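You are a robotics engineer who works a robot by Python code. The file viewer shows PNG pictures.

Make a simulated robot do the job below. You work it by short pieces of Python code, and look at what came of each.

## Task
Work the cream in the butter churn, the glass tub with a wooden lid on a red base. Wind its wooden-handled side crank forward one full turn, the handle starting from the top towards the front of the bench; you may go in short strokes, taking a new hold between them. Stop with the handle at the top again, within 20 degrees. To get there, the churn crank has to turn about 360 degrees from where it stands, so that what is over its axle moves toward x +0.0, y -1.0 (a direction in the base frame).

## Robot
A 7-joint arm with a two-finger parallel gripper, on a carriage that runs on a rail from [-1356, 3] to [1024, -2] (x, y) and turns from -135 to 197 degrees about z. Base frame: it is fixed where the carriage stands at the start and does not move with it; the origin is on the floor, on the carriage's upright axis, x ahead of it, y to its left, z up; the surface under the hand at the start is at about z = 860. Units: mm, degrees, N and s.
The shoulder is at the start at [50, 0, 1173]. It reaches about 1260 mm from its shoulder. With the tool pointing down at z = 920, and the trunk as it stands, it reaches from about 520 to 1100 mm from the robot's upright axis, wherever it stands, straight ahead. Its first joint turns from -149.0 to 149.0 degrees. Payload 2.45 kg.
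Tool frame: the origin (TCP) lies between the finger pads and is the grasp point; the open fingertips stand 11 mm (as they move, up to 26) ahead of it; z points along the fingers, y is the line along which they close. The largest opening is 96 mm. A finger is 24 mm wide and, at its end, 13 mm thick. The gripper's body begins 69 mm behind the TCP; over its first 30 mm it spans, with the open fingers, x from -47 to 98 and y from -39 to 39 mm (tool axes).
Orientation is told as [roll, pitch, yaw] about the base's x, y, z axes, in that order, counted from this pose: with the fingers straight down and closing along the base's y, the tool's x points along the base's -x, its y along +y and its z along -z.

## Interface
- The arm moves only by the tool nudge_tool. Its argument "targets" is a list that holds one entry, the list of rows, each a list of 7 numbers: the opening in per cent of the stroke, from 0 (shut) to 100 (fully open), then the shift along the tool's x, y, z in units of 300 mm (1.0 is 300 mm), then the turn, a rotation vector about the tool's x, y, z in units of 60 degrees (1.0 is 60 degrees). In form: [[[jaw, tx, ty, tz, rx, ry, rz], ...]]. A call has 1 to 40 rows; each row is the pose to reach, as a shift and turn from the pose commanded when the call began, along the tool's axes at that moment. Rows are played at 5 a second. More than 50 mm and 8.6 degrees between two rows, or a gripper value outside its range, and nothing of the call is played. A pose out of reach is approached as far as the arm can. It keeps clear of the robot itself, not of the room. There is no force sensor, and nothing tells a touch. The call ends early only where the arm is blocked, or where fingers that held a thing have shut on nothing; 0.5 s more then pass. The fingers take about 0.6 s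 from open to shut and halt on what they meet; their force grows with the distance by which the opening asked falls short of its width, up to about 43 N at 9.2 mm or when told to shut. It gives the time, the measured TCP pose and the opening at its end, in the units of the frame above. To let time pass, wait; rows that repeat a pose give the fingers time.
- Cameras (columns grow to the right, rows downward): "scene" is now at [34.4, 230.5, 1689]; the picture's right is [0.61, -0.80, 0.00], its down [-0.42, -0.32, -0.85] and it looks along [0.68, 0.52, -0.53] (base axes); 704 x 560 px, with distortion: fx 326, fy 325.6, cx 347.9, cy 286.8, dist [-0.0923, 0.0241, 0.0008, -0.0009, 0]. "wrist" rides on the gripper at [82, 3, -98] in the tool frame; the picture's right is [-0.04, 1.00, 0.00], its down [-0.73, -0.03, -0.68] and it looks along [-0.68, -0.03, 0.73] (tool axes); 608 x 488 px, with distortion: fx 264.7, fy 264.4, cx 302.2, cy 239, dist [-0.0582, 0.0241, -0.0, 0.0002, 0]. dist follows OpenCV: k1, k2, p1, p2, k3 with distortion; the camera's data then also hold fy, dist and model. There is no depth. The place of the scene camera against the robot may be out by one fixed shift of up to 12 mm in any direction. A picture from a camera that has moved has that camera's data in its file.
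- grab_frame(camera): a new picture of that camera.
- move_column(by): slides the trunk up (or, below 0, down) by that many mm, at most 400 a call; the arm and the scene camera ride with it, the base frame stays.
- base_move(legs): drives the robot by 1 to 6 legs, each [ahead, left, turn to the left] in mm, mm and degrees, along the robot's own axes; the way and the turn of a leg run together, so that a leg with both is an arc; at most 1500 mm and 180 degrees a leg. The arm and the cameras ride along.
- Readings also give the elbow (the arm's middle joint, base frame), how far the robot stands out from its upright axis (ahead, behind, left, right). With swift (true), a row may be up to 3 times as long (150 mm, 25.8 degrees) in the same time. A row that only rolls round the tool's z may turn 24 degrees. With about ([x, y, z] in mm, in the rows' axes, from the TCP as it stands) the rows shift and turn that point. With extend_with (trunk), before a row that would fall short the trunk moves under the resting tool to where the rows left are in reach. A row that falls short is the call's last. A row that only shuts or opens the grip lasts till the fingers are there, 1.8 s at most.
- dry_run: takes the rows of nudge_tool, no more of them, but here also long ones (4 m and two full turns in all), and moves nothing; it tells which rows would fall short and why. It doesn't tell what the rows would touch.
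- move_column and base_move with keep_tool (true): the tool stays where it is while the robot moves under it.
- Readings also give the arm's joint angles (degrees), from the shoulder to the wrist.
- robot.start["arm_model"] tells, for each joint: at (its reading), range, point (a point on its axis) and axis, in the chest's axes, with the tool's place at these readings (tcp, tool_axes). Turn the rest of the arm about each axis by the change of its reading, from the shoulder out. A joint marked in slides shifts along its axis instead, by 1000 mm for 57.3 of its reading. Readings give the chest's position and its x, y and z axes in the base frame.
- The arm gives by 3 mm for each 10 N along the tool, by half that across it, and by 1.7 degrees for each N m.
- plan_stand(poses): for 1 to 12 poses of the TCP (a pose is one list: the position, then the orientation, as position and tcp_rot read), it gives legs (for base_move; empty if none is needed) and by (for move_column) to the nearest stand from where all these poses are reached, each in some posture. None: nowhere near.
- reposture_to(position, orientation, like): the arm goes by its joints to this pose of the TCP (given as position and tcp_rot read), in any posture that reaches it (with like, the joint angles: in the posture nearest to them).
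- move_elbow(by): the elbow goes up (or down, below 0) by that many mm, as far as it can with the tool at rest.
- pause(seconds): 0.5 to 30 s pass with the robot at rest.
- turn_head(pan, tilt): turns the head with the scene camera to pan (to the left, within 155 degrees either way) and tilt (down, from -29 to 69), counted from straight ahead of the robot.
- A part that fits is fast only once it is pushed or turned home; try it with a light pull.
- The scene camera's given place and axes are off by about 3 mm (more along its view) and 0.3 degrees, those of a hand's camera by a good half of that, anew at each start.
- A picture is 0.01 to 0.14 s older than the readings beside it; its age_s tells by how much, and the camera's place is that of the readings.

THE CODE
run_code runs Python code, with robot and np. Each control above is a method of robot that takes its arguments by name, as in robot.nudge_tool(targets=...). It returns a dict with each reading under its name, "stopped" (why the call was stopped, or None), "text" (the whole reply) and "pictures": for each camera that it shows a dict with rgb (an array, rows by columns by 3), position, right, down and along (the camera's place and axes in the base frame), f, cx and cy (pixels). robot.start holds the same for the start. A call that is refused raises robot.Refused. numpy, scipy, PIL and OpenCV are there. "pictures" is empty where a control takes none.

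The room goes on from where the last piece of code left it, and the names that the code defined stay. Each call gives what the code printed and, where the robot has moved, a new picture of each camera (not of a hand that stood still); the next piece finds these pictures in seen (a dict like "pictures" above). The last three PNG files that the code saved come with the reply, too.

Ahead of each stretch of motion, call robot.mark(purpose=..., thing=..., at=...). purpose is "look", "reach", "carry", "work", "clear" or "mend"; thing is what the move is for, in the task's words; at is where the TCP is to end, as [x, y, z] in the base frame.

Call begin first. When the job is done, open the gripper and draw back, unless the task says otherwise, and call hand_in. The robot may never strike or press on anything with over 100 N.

Request:
begin()

```text
The code runs in /workdir/runs/start0.
t: 0.0
position: [410.9, 441.4, 1001.0]
tcp_rot: [0.1, 0.0, 0.1]
gripper_width: 96.1
joint angles: [-50.6, 94.3, 3.8, 2.7, 0.0, -94.3, 50.7]
elbow: [346.9, 366.7, 1209.9]
trunk travel left (down, up): [-678.0, 32.0]
robot x, y, heading: [-2.6, 1.1, -0.0]
stands out: [1234.0, 1566.0, 511.0, 219.0]
chest position: [-0.4, -0.4, 1172.7]
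chest axes: [[1.0, 0.0, 0.0], [0.0, 1.0, 0.0], [0.0, 0.0, 1.0]]
head pan, tilt: [37.3, 31.8]
at 0 s; pictures: scene, wrist
```

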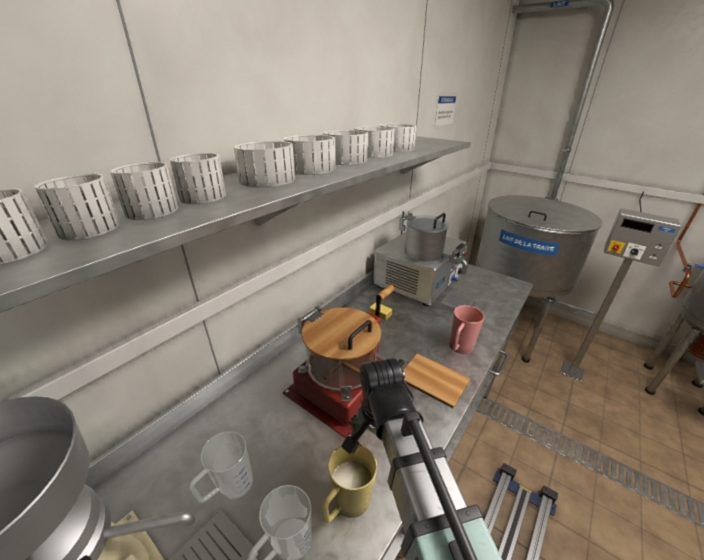

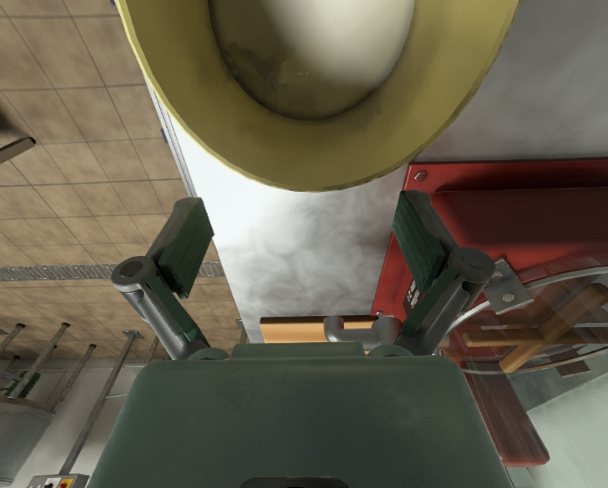

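```python
import cv2, json
from PIL import Image
s=robot.start
print(s.keys())
print(s['arm_model'])
for k,v in s['pictures'].items():
    print(k,{a:b for a,b in v.items() if a!='rgb'})
def crop(p,x0,y0,x1,y1,z,name):
    im=Image.fromarray(np.array(p['rgb']).astype(np.uint8)).crop((x0,y0,x1,y1)).resize(((x1-x0)*z,(y1-y0)*z),Image.BICUBIC); im.save(name)
crop(s['pictures']['scene'],270,260,450,440,6,'a.png')
crop(s['pictures']['wrist'],0,0,608,488,2,'b.png')
```

```text
dict_keys(['stopped', 'text', 't', 'position', 'tcp_rot', 'gripper_width', 'joint angles', 'elbow', 'trunk travel left (down, up)', 'robot x, y, heading', 'stands out', 'chest position', 'chest axes', 'head pan, tilt', 'pictures', 'arm_model'])
{'at': [-50.65, 94.35, 3.79, 2.68, -0.01, -94.35, 50.65], 'range': [[-147.0, 147.0], [38.0, 138.0], [0.0, 17.0], [0.0, 17.0], [-164.0, 164.0], [-115.0, 115.0], [-172.0, 172.0]], 'point': [[50.0, 0.0, -130.0], [50.0, 0.0, 0.0], [306.8, 313.1, 30.8], [348.9, 364.6, 35.8], [348.9, 364.6, 35.8], [412.2, 441.7, 43.4], [412.2, 441.7, -21.6]], 'axis': [[0.0, 0.0, -1.0], [0.7733, -0.6341, 0.0], [0.6322, 0.7711, 0.0758], [0.6322, 0.7711, 0.0758], [0.6322, 0.7711, 0.0758], [0.7733, -0.6341, 0.0001], [0.0001, -0.0001, -1.0]], 'slides': [False, False, True, True, False, False, False], 'tcp': [412.2, 441.7, -173.2], 'tool_axes': [[-1.0, 0.0001, -0.0001], [0.0001, 1.0, -0.0001], [0.0001, -0.0001, -1.0]]}
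scene {'position': array([  34.4,  230.5, 1689. ]), 'right': array([ 0.6062, -0.7953,  0.    ]), 'down': array([-0.4194, -0.3196, -0.8497]), 'along': array([ 0.6758,  0.5151, -0.5273]), 'f': 326.0, 'cx': 347.9, 'cy': 286.8, 'fy': 325.6, 'dist': array([-0.0923,  0.0241,  0.0008, -0.0009,  0.    ]), 'model': 'radial', 'age_s': 0.098}
wrist {'position': array([ 329.4,  445.5, 1097.4]), 'right': array([3.930e-02, 9.992e-01, 1.000e-04]), 'down': array([ 0.7334, -0.0289,  0.6791]), 'along': array([ 0.6787, -0.0266, -0.734 ]), 'f': 264.7, 'cx': 302.2, 'cy': 239.0, 'fy': 264.4, 'dist': array([-0.0582,  0.0241, -0.    ,  0.0002,  0.    ]), 'model': 'radial', 'age_s': 0.097}
at 0 s; pictures: a.png, b.png
```

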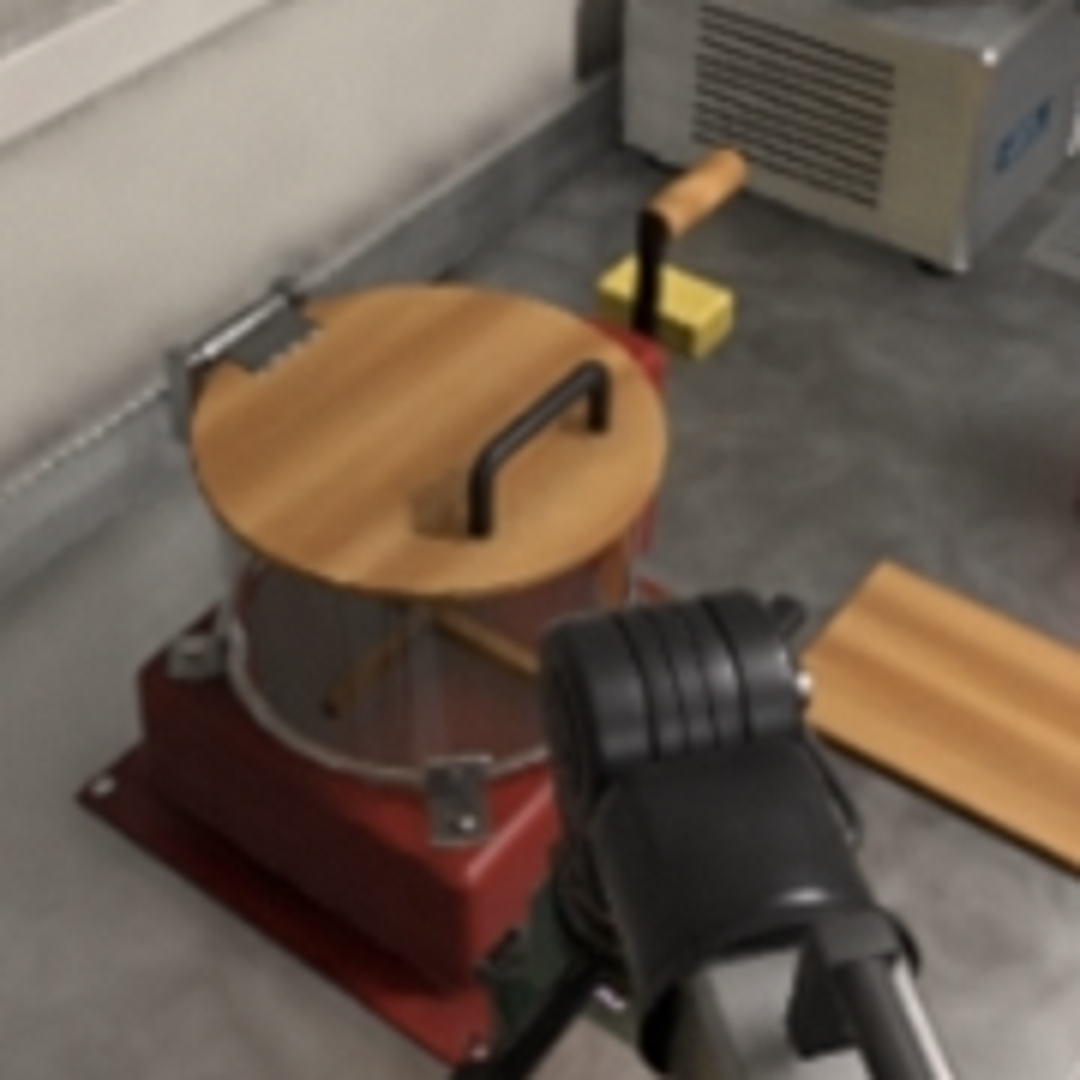

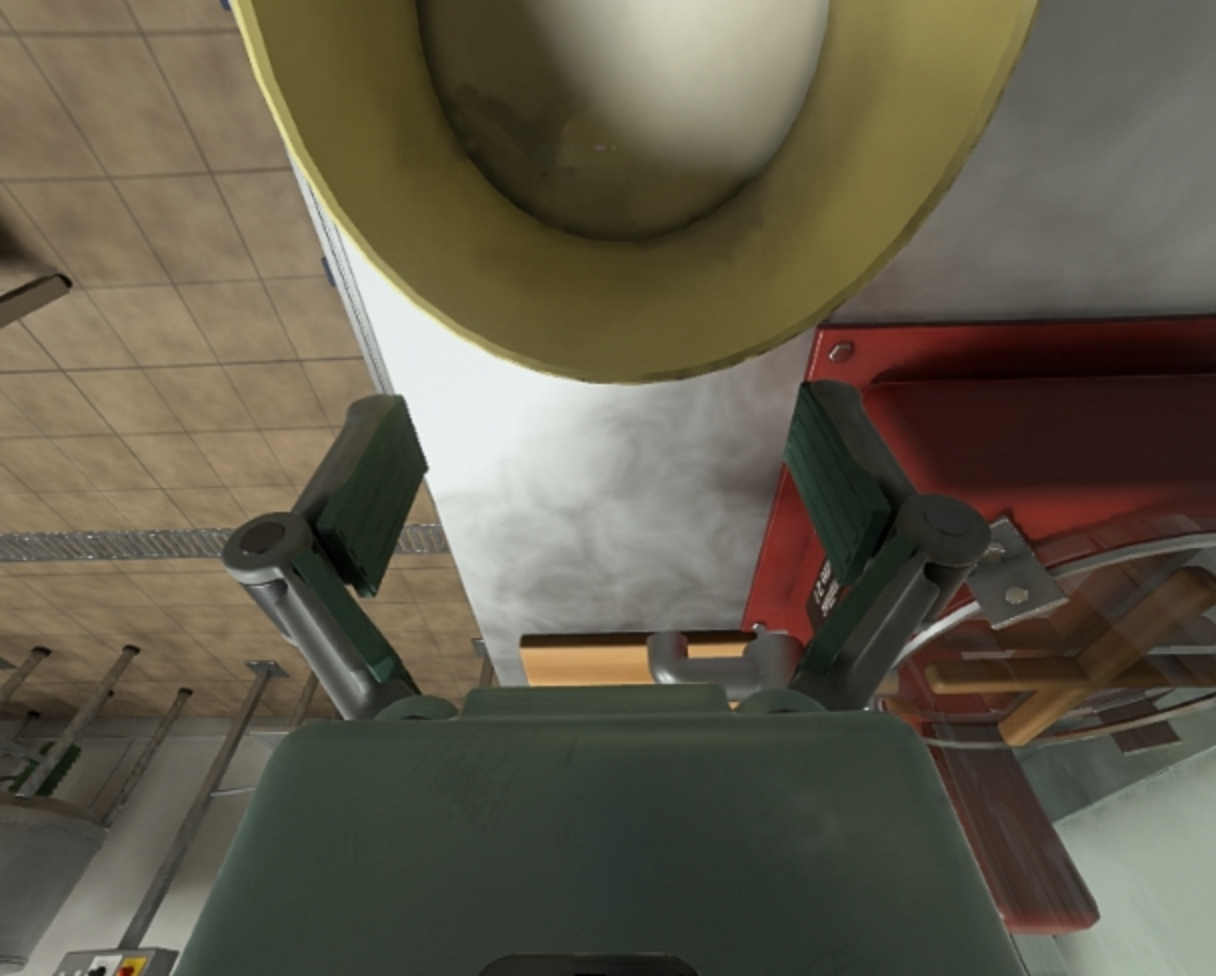

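```python
from scipy.spatial.transform import Rotation as Rot
def K(p): return np.array([[p['f'],0,p['cx']],[0,p.get('fy',p['f']),p['cy']],[0,0,1]])
def RC(p): return np.array([p['right'],p['down'],p['along']],float)
def ray(p,u,v):
    q=cv2.undistortPoints(np.array([[[u,v]]],float),K(p),np.array(p['dist'],float)).ravel()
    d=RC(p).T@np.array([q[0],q[1],1]); return np.array(p['position'],float),d/np.linalg.norm(d)
def onplane(p,u,v,ax,val):
    o,d=ray(p,u,v); return o+d*(val-o[ax])/d[ax]
def proj(p,X):
    X=np.atleast_2d(np.array(X,float)); Y=(X-np.array(p['position']))@RC(p).T
    return cv2.projectPoints(Y,np.zeros(3),np.zeros(3),K(p),np.array(p['dist'],float))[0].reshape(-1,2)
def tri(obs):
    A=np.zeros((3,3));b=np.zeros(3);rs=[ray(*o) for o in obs]
    for o,d in rs:
        M=np.eye(3)-np.outer(d,d);A+=M;b+=M@o
    X=np.linalg.solve(A,b)
    return X,[float(np.linalg.norm(np.cross(X-o,d))) for o,d in rs]
np.set_printoptions(precision=1,suppress=True)
S0=s['pictures']['scene'];W0=s['pictures']['wrist']
def c0(u,v): return 270+(u+.5)/6-.5,260+(v+.5)/6-.5
print('bolt FL',tri([(S0,*c0(478,1050)),(W0,841/2,351/2)]))
print('bolt BL',onplane(S0,*c0(102,787),2,866))
print('plate corner',onplane(S0,*c0(76,797),2,864),onplane(W0,820/2,325/2,2,864),onplane(W0,742/2,628/2,2,864))
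print('clamp',tri([(S0,*c0(462,822)),(W0,995/2,550/2)]))
for n,(u,v) in dict(board=(416,354),board2=(469,378),board3=(453,406),pink=(462,347),sponge=(385,318),mach=(430,306),mach2=(374,284),bench_end=(533,284),benchedge=(447,444),yellow=(350,505)).items(): print(n,onplane(S0,u,v,2,860))
for y in (620,650,680):
    print(y,onplane(S0,*c0(655,220),1,y),onplane(S0,*c0(735,165),1,y),onplane(S0,*c0(430,435),1,y))
```

```text
bolt FL (array([471.9, 561.8, 854.1]), [2.470503086420771, 2.4705030864207824])
bolt BL [470.8 808.6 866. ]
plate corner [458.6 816.  864. ] [449.4 544.1 864. ] [718.  543.6 864. ]
clamp (array([504. , 597.2, 962.2]), [3.4668508283533486, 3.4668508283535067])
board [877.8 561.5 860. ]
board2 [880.6 362.1 860. ]
board3 [739.6 361.4 860. ]
pink [1015.5  438.9  860. ]
sponge [993.8 766.5 860. ]
mach [1189.1  653.1  860. ]
mach2 [1195.   954.5  860. ]
bench_end [1685.3  313.9  860. ]
benchedge [608.4 324.1 860. ]
yellow [322.  443.1 860. ]
620 [ 686.8  620.  1189.6] [ 759.9  620.  1183.4] [ 518.5  620.  1172.4]
650 [ 737.1  650.  1151.1] [ 815.8  650.  1144.5] [ 555.7  650.  1132.6]
680 [ 787.3  680.  1112.6] [ 871.7  680.  1105.6] [ 593.   680.  1092.9]
at 0 s; pictures: none, as the robot has not moved
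```

```python
print('bench back',onplane(S0,150,455,2,860),onplane(S0,350,305,2,860))
for yw in (980,1020):
    P=onplane(S0,417,137,1,yw); print('shelf wall end',P,'front',onplane(S0,470,143,2,P[2]),onplane(S0,200,225,2,P[2]))
print('pink top',onplane(S0,468,314,1,439))
R0=np.diag([-1.,1,-1])
def Rof(rpy): return Rot.from_euler('xyz',rpy,degrees=True).as_matrix()@R0
def rpy(R): return Rot.from_matrix(R@R0.T).as_euler('xyz',degrees=True)
cmd=dict(p=np.array(s['position'],float),R=Rof(s['tcp_rot']))
def rows(path):
    out=[]
    for jaw,p,R in path:
        t=cmd['R'].T@(np.array(p)-cmd['p'])/300
        r=np.degrees(Rot.from_matrix(cmd['R'].T@R).as_rotvec())/60
        out.append([float(jaw),*map(float,t),*map(float,r)])
    return [out]
def go(path,**kw):
    r=robot.nudge_tool(targets=rows(path),**kw)
    if r['stopped'] is None:
        cmd['p']=np.array(path[-1][1],float);cmd['R']=path[-1][2]
    else:
        cmd['p']=np.array(r['position'],float);cmd['R']=Rof(r['tcp_rot'])
    print(r['text']);return r
def bez(P,n,R1,j0,j1,ease=True):
    P=[cmd['p']]+[np.array(x,float) for x in P]
    def B(t):
        Q=P
        while len(Q)>1: Q=[(1-t)*a+t*b for a,b in zip(Q[:-1],Q[1:])]
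        return Q[0]
    T=np.linspace(0,1,200);X=np.array([B(t) for t in T]);L=np.r_[0,np.cumsum(np.linalg.norm(np.diff(X,axis=0),axis=1))]
    rv=Rot.from_matrix(R1@cmd['R'].T).as_rotvec();out=[]
    for i in range(1,n+1):
        u=i/n
        if ease: u=0.4*u+0.6*(3*u*u-2*u**3)
        out.append((j0+(j1-j0)*u,B(np.interp(u*L[-1],L,T)),Rot.from_rotvec(rv*u).as_matrix()@cmd['R']))
    return out
p1=bez([(411,441,1170),(600,480,1200)],9,Rof([0,0,0]),100,100)
print(robot.dry_run(targets=rows(p1))['text'])
print(robot.plan_stand(poses=[[840,680,1110,0,45,0],[840,585,1015,0,45,0],[840,680,920,0,45,0],[840,775,1015,0,45,0]])['text'])
print(Rof([0,45,0]))
```

```text
bench back [ 85.  942.4 860. ] [980.9 940.2 860. ]
shelf wall end [1563.3  980.  1496.7] front [1551.6  716.8 1496.7] [ 287.2  732.3 1496.7]
shelf wall end [1644.9 1020.  1486.5] front [1632.6  742.8 1486.5] [ 300.7  759.1 1486.5]
pink top [ 980.9  439.  1034.8]
every row is in reach
legs: [[602.2, -1.4, 0.0]]
by: 0.0
[[-0.7  0.  -0.7]
 [ 0.   1.   0. ]
 [ 0.7  0.  -0.7]]
at 0 s; pictures: scene, wrist
```

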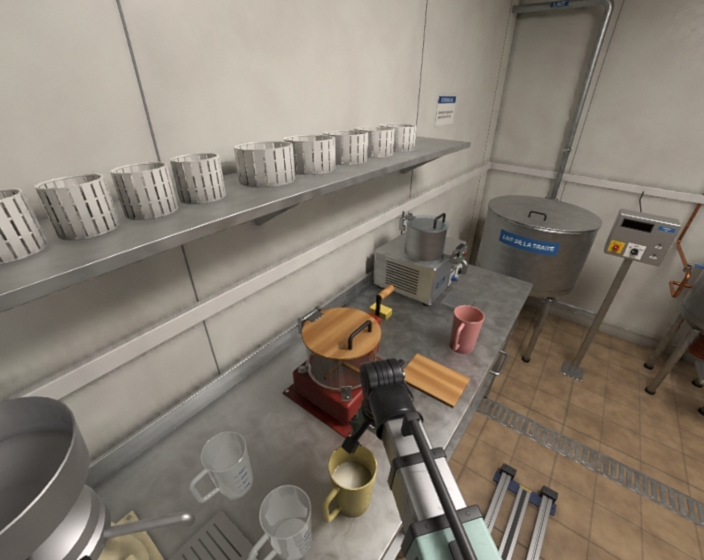

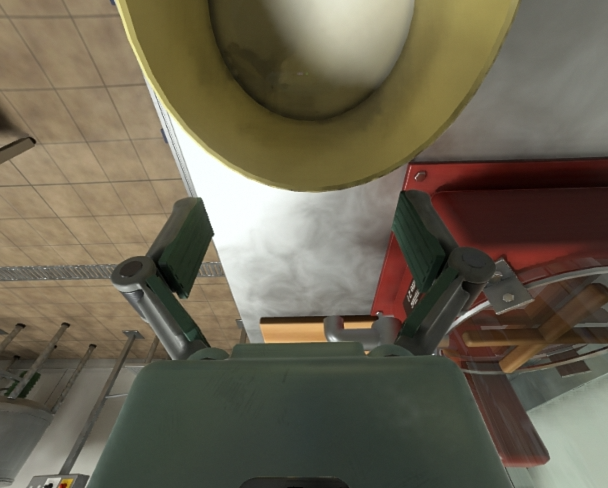

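```python
robot.mark(purpose="reach",thing="churn crank handle",at=[600,480,1190])
p1=bez([(411,441,1170),(600,480,1190)],9,Rof([0,0,0]),100,100)
r=go(p1)
```

```text
t: 2.4
position: [601.2, 478.7, 1190.8]
tcp_rot: [0.1, 0.1, 0.1]
gripper_width: 96.1
joint angles: [-41.0, 107.6, 9.3, 8.3, 0.1, -107.7, 41.0]
elbow: [529.2, 416.3, 1372.9]
joints allow a turn about the tool's z of: [130.0, -210.0]
trunk travel left (down, up): [-678.0, 32.0]
robot x, y, heading: [-2.6, 1.1, -0.0]
stands out: [1234.0, 1566.0, 549.0, 218.0]
chest position: [-0.4, -0.4, 1172.7]
chest axes: [[1.0, 0.0, 0.0], [0.0, 1.0, 0.0], [0.0, 0.0, 1.0]]
head pan, tilt: [37.3, 31.8]
at 2 s; pictures: scene, wrist
```

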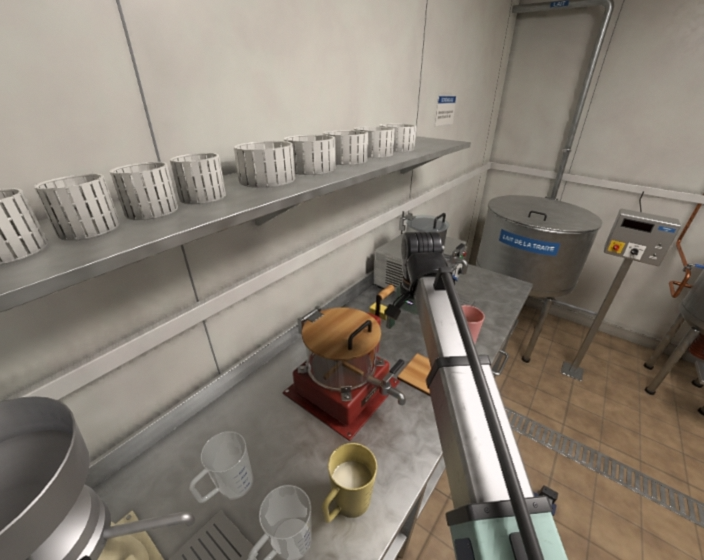

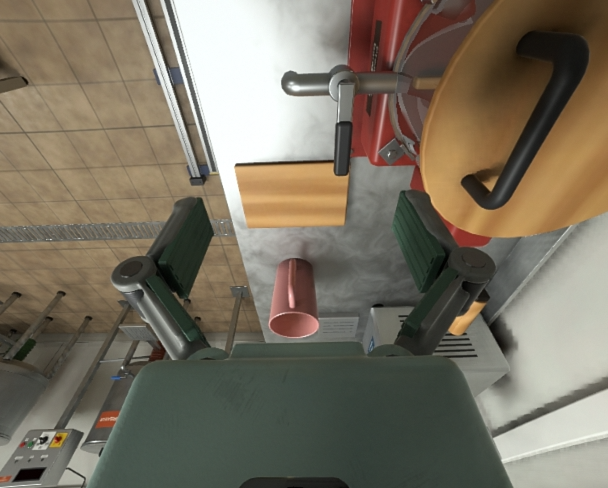

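```python
S1=seen['scene'];W1=seen['wrist']
print('pink top',tri([(S0,468,314),(W1,294,324)]))
print('handle end',tri([(S0,*c0(735,165)),(W1,455,330)]))
robot.mark(purpose="reach",thing="churn crank handle",at=[600,480,1190])
r=robot.base_move(legs=[[950,0,0]],keep_tool=True);print(r['text'])
robot.mark(purpose="look",thing="churn crank",at=[600,480,1190])
r=robot.turn_head(pan=105,tilt=52);print(r['text'])
```

```text
pink top (array([1016.3,  446.3, 1008.1]), [1.9652621489639843, 1.965262148963992])
handle end (array([ 867.1,  680.1, 1107.5]), [2.295271522907647, 2.295271522907721])
t: 11.2
position: [605.2, 480.9, 1189.1]
tcp_rot: [0.1, 0.0, 0.2]
gripper_width: 96.1
joint angles: [-75.5, 115.1, 3.0, 2.1, 0.0, -115.1, 75.5]
elbow: [581.1, 392.5, 1362.8]
trunk travel left (down, up): [-678.0, 32.0]
robot x, y, heading: [430.8, -1.3, 0.3]
stands out: [805.0, 1996.0, 550.0, 218.0]
chest position: [430.6, -1.7, 1173.0]
chest axes: [[1.0, 0.0014, -0.0004], [-0.0014, 1.0, 0.0], [0.0004, 0.0, 1.0]]
head pan, tilt: [37.3, 31.8]
cut short: leg 1
t: 13.0
position: [603.7, 481.5, 1187.9]
tcp_rot: [0.1, 0.0, 0.2]
gripper_width: 96.1
joint angles: [-75.5, 115.1, 3.0, 2.1, 0.0, -115.1, 75.5]
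elbow: [581.1, 392.5, 1362.8]
trunk travel left (down, up): [-678.0, 32.0]
robot x, y, heading: [430.7, -1.3, 0.3]
stands out: [805.0, 1996.0, 550.0, 219.0]
chest position: [429.9, 0.1, 1173.8]
chest axes: [[1.0, 0.0015, 0.0], [-0.0015, 1.0, 0.0], [0.0, 0.0, 1.0]]
head pan, tilt: [104.9, 52.0]
at 13 s; pictures: scene, wrist
```

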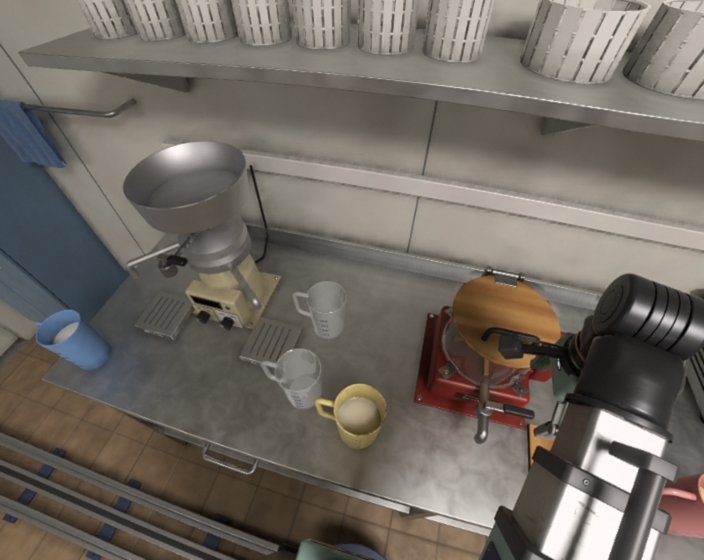

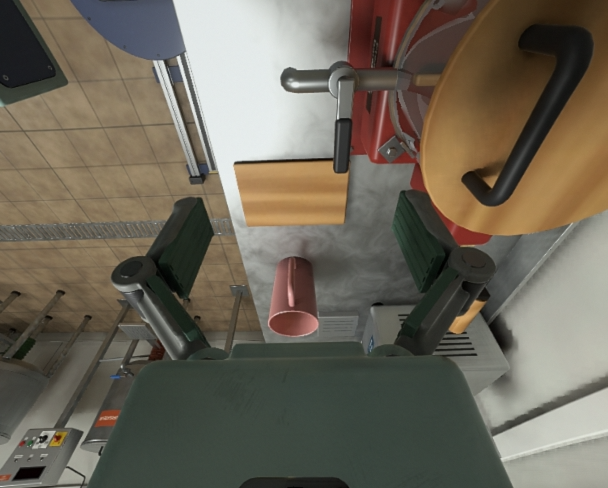

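```python
S2=seen['scene'];W2=seen['wrist']
robot.mark(purpose="reach",thing="churn crank handle",at=[1024,480,1188])
r=robot.base_move(legs=[[420,0,0]]);print(r['text'])
```

```text
t: 15.7
position: [1022.0, 478.2, 1188.7]
tcp_rot: [0.1, 0.0, 0.0]
gripper_width: 96.1
joint angles: [-75.5, 115.1, 3.0, 2.1, 0.0, -115.1, 75.5]
elbow: [1000.6, 391.7, 1363.2]
trunk travel left (down, up): [-678.0, 32.0]
robot x, y, heading: [848.0, -3.1, -0.1]
stands out: [386.0, 2414.0, 550.0, 219.0]
chest position: [847.9, -2.5, 1173.4]
chest axes: [[1.0, -0.0017, 0.0003], [0.0017, 1.0, 0.0], [-0.0003, 0.0, 1.0]]
head pan, tilt: [104.9, 52.0]
at 16 s; pictures: scene, wrist
```

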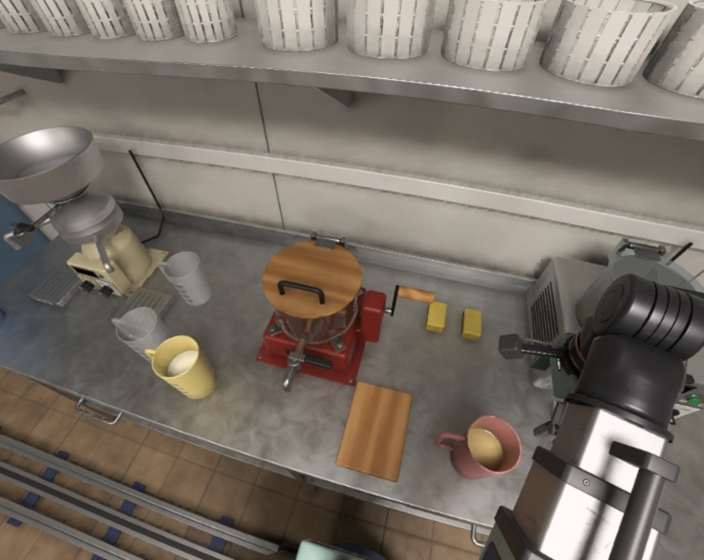

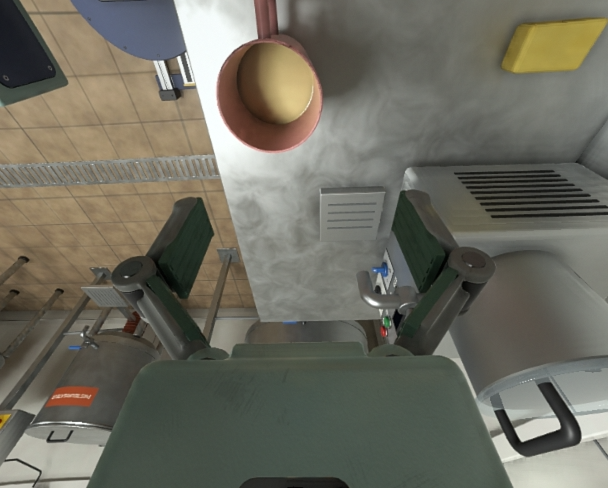

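```python
S3=seen['scene'];W3=seen['wrist']
cmd=dict(p=np.array(r['position'],float),R=Rof(r['tcp_rot']))
def avg(cam,n=6):
    ps=[robot.grab_frame(camera=cam)['pictures'][cam] for i in range(n)]
    p=dict(ps[-1]);p['rgb']=np.mean([q['rgb'] for q in ps],axis=0);return p
S3=avg('scene')
print({a:b for a,b in S3.items() if a!='rgb'})
crop(S3,345,265,455,355,10,'a.png')
crop(S1,355,270,415,330,15,'b.png')
crop(S3,245,225,405,395,6,'c.png')
```

```text
{'position': array([ 782. ,  247.9, 1656.6]), 'right': array([1. , 0.3, 0. ]), 'down': array([ 0.2, -0.8, -0.6]), 'along': array([-0.2,  0.6, -0.8]), 'f': 326.0, 'cx': 347.9, 'cy': 286.8, 'fy': 325.6, 'dist': array([-0.1,  0. ,  0. , -0. ,  0. ]), 'model': 'radial', 'age_s': 0.107}
at 16 s; pictures: a.png, b.png, c.png
```

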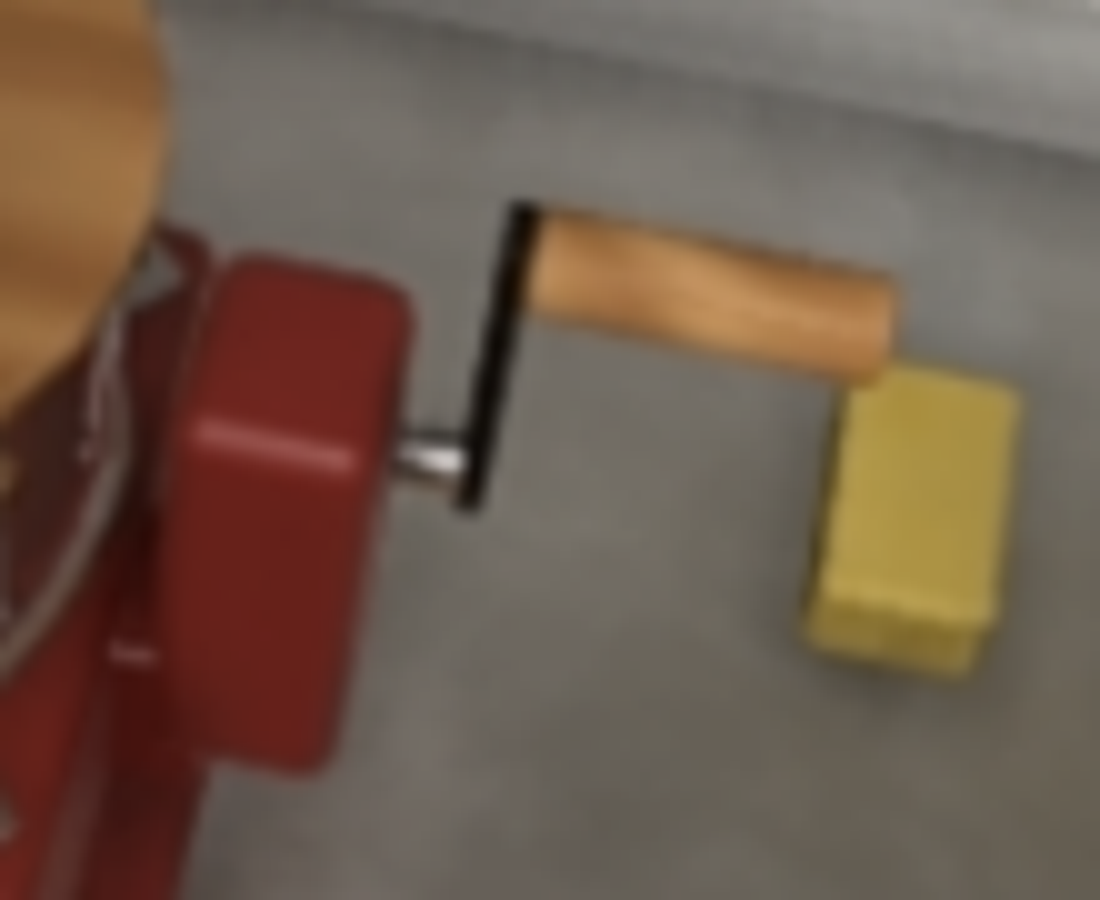

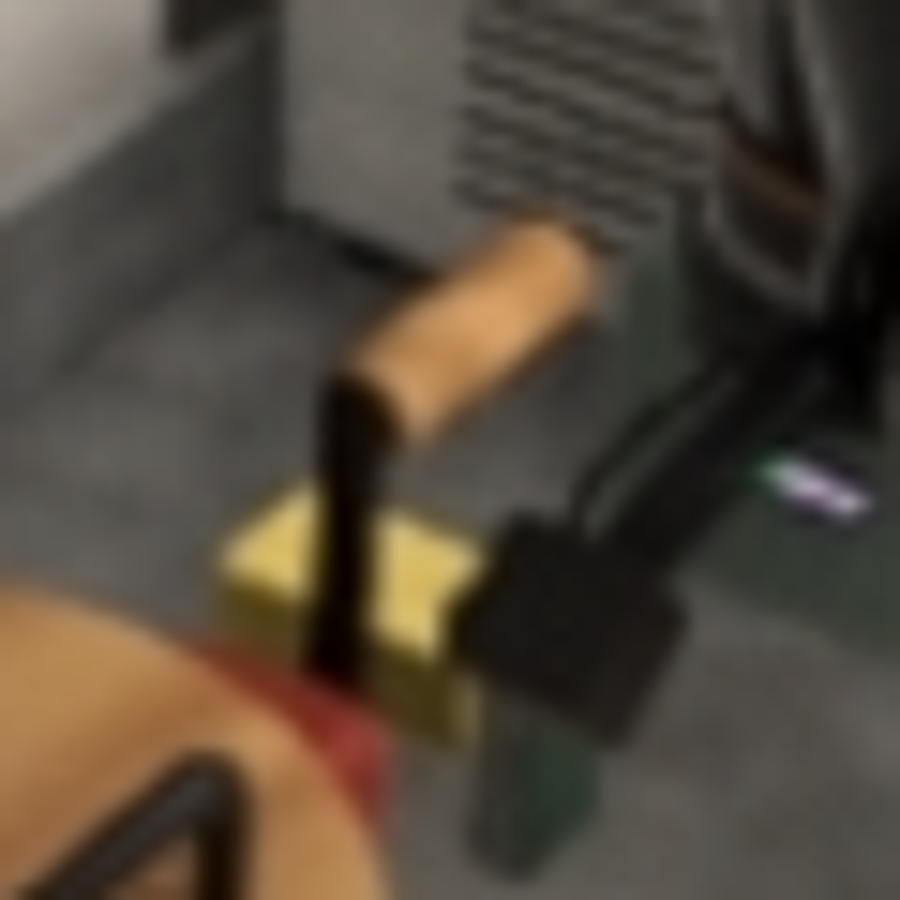

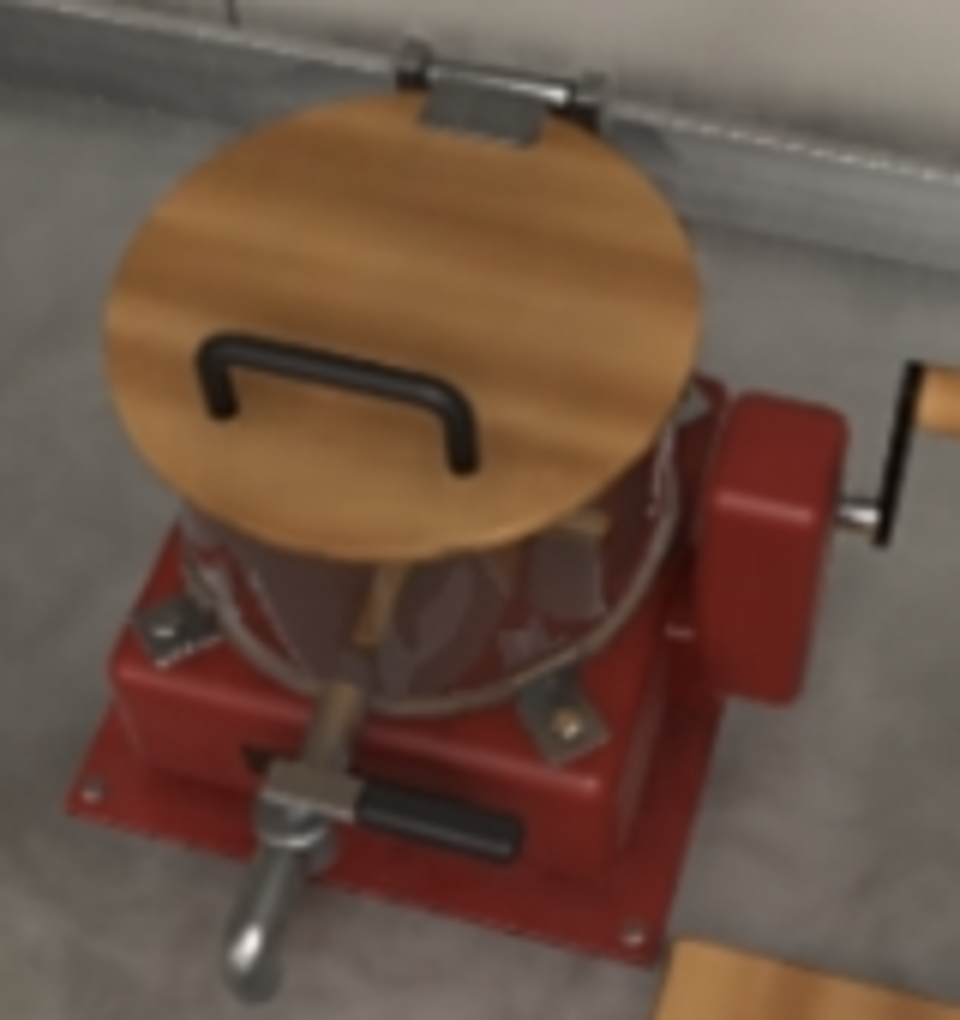

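```python
def cc(x0,y0,z): return lambda u,v:(x0+(u+.5)/z-.5,y0+(v+.5)/z-.5)
a=cc(345,265,10);b=cc(355,270,15);c=cc(245,225,6)
Hin,e=tri([(S3,*a(530,262)),(S1,*b(378,402))]);print(Hin,e)
Hout,e=tri([(S3,*a(888,328)),(S1,*b(555,262))]);print(Hout,e)
for y in (Hin[1],680,690):
    print('y',y,'axle',onplane(S3,*a(462,464),1,y),onplane(S3,*a(395,452),1,y),'handle',onplane(S3,*a(530,262),1,y),'arm ends',onplane(S3,*a(524,202),1,y+7),onplane(S3,*a(467,513),1,y-7))
print('bolt FL',tri([(S3,*c(92,792)),(S0,*c0(478,1050))]),tri([(S3,*c(92,792)),(W0,420.2,175.3)]))
print('bolts',onplane(S3,*c(92,792),2,866),onplane(S3,*c(633,935),2,866))
print('plate',onplane(S3,*c(65,808),2,862),onplane(S3,*c(653,966),2,862),onplane(S3,*c(726,380),2,862))
print('clamp FR',tri([(S3,*c(565,724)),(W1,392,153)]))
print('butter',onplane(S3,*a(812,640),2,860),onplane(S3,*a(968,675),2,860),onplane(S3,*a(1020,390),2,890),onplane(S3,479,340,2,860))
print('pink',tri([(S3,494,445),(W3,270,96),(W1,294,324)]))
```

```text
[ 777.   669.7 1121.3] [0.6515710239136077, 0.6515710239133434]
[ 851.3  671.5 1119.7] [0.5134755020658971, 0.5134755020658943]
y 669.7017595220527 axle [ 770.9  669.7 1042.6] [ 755.5  669.7 1041.7] handle [ 777.   669.7 1120.2] arm ends [ 773.3  676.7 1130.5] [ 774.2  662.7 1034. ]
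y 680 axle [ 770.6  680.  1027.6] [ 754.8  680.  1026.7] handle [ 776.9  680.  1107.1] arm ends [ 773.1  687.  1117.9] [ 774.   673.  1018.6]
y 690 axle [ 770.3  690.  1013.1] [ 754.2  690.  1012.1] handle [ 776.7  690.  1094.4] arm ends [ 772.9  697.  1105.6] [ 773.8  683.  1003.5]
bolt FL (array([462.7, 552.8, 876.6]), [0.7488169795667928, 0.7488169795670172]) (array([460.1, 555.3, 870.2]), [0.6884235465070537, 0.6884235465068879])
bolts [458.2 557.7 866. ] [706.3 556.2 866. ]
plate [448.1 548.9 862. ] [717.5 546.7 862. ] [677.  858.3 862. ]
clamp FR (array([668.4, 591.5, 969.7]), [1.155395348947085, 1.155395348947171])
butter [874.9 761.2 860. ] [919.3 760.8 860. ] [920.7 841.1 890. ] [1025.4  761.5  860. ]
pink (array([1013. ,  445.9, 1006.6]), [3.7519670139507357, 4.3342404072414675, 1.0151672885050467])
at 16 s; pictures: none, as the robot has not moved
```

```python
RG=Rof([0,45,0])
p2=bez([(965,545,1170),(905,595,1168)],9,RG,100,75)
d=robot.dry_run(targets=rows(p2));print(d['text'])
if 'every row' in d['text']:
    robot.mark(purpose="reach",thing="churn crank handle",at=[905,595,1168])
    r=go(p2)
    W4=avg('wrist',4);S4=avg('scene',3)
    crop(W4,0,0,608,488,2,'a.png')
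    print(proj(W4,[Hin,Hout,(777,670,1042)]))
```

```text
every row is in reach
t: 18.0
position: [907.6, 594.8, 1168.2]
tcp_rot: [0.1, 45.0, 0.0]
gripper_width: 73.6
joint angles: [-75.0, 103.5, 5.5, 4.6, 46.6, -110.2, 89.1]
elbow: [1035.8, 499.7, 1295.8]
joints allow a turn about the tool's z of: [80.0, -260.0]
trunk travel left (down, up): [-678.0, 32.0]
robot x, y, heading: [852.1, -3.7, -0.3]
stands out: [385.0, 2415.0, 655.0, 219.0]
chest position: [849.5, -0.9, 1172.8]
chest axes: [[1.0, -0.0018, 0.0], [0.0018, 1.0, 0.0001], [0.0, -0.0001, 1.0]]
head pan, tilt: [104.9, 52.0]
[[405.4  40.2]
 [413.6 145.3]
 [377.  102.6]]
at 18 s; pictures: scene, wrist, a.png
```

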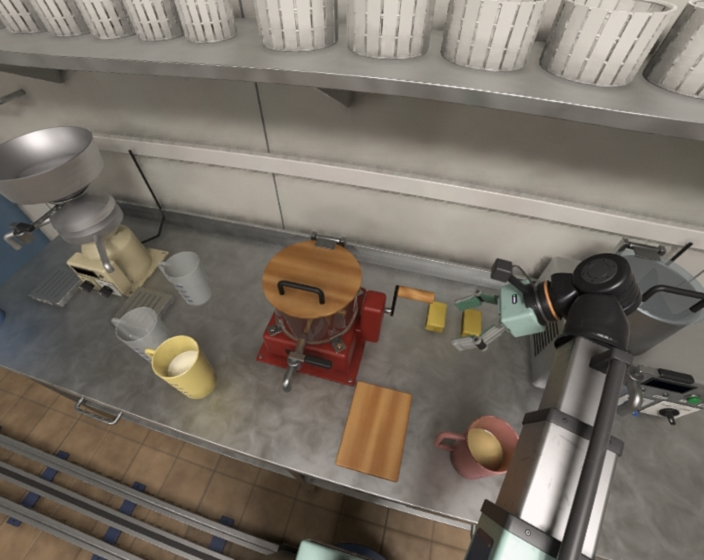

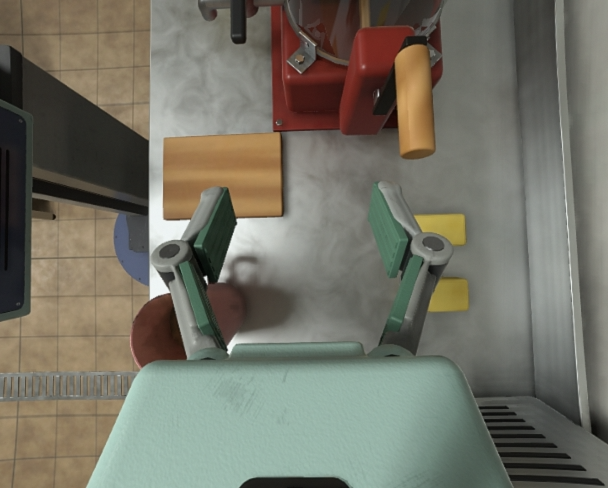

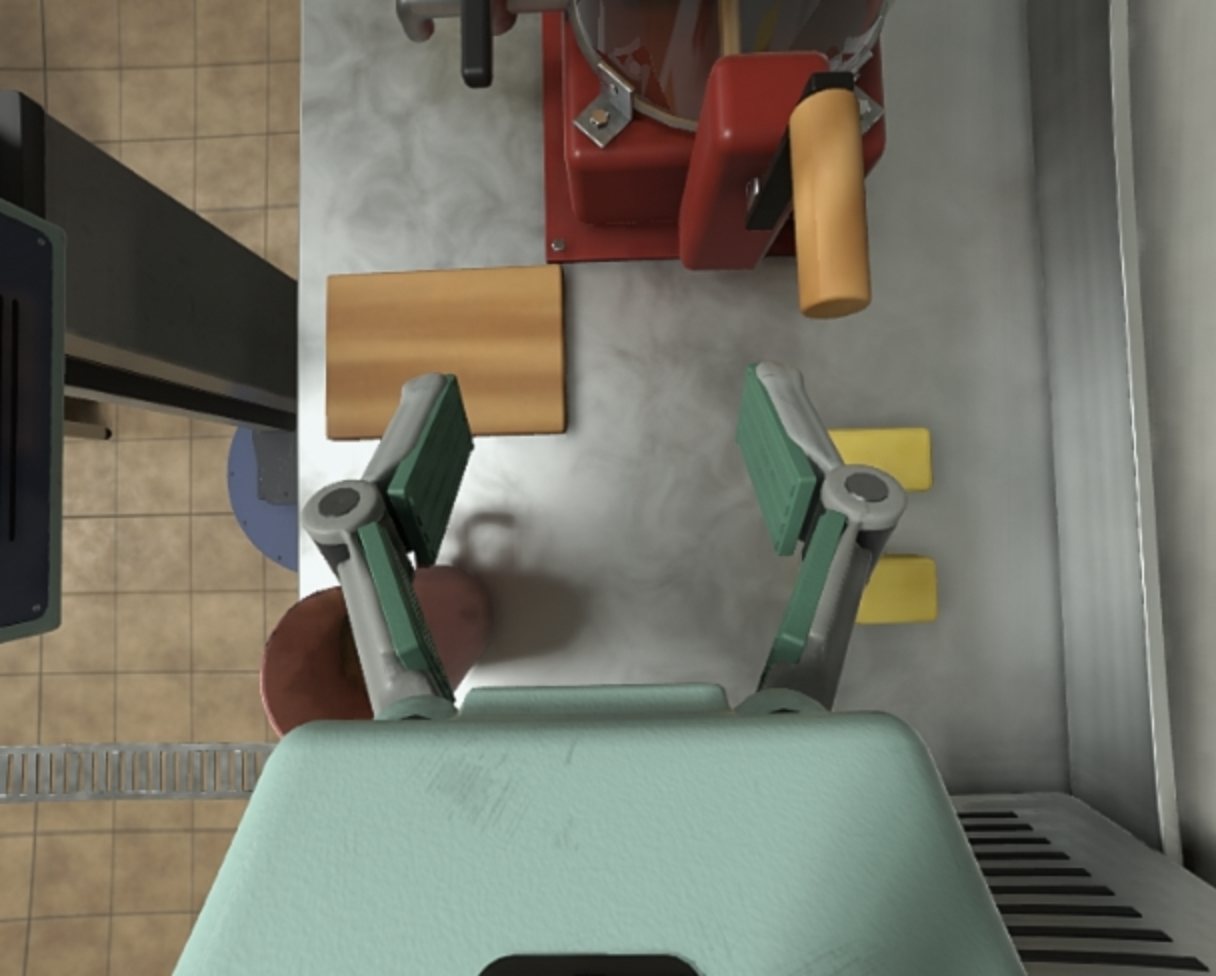

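```python
def fix(p,r):
    q=dict(p);q['position']=np.array(p['position'])+cmd['p']-np.array(r['position']);return q
print(W4['position'],r['position'],cmd['p'])
r4=r;W4c=fix(W4,r)
crop(W4,340,20,460,170,7,'a.png')
p3=bez([(885,655,1172),(862,672,1157)],5,RG,75,65)
robot.mark(purpose="reach",thing="churn crank handle",at=[862,672,1157])
r=go(p3);r5=r
W5=avg('wrist',4);W5c=fix(W5,r);S5=avg('scene',3)
crop(W5,230,40,380,240,6,'b.png')
crop(S5,360,220,540,360,6,'c.png')
```

```text
[ 919.   599.  1295.6] [907.6, 594.8, 1168.2] [ 905.  595. 1168.]
t: 19.5
position: [863.4, 671.8, 1156.2]
tcp_rot: [0.0, 45.0, 0.0]
gripper_width: 62.9
joint angles: [-80.2, 101.2, 7.2, 6.4, 46.1, -105.0, 91.1]
elbow: [1001.6, 573.8, 1292.4]
joints allow a turn about the tool's z of: [80.0, -260.0]
trunk travel left (down, up): [-678.0, 32.0]
robot x, y, heading: [852.1, -3.7, -0.3]
stands out: [385.0, 2415.0, 727.0, 219.0]
chest position: [849.4, -0.8, 1172.8]
chest axes: [[1.0, -0.0018, 0.0], [0.0018, 1.0, 0.0], [0.0, 0.0, 1.0]]
head pan, tilt: [104.9, 52.0]
at 19 s; pictures: scene, wrist, a.png, b.png, c.png
```

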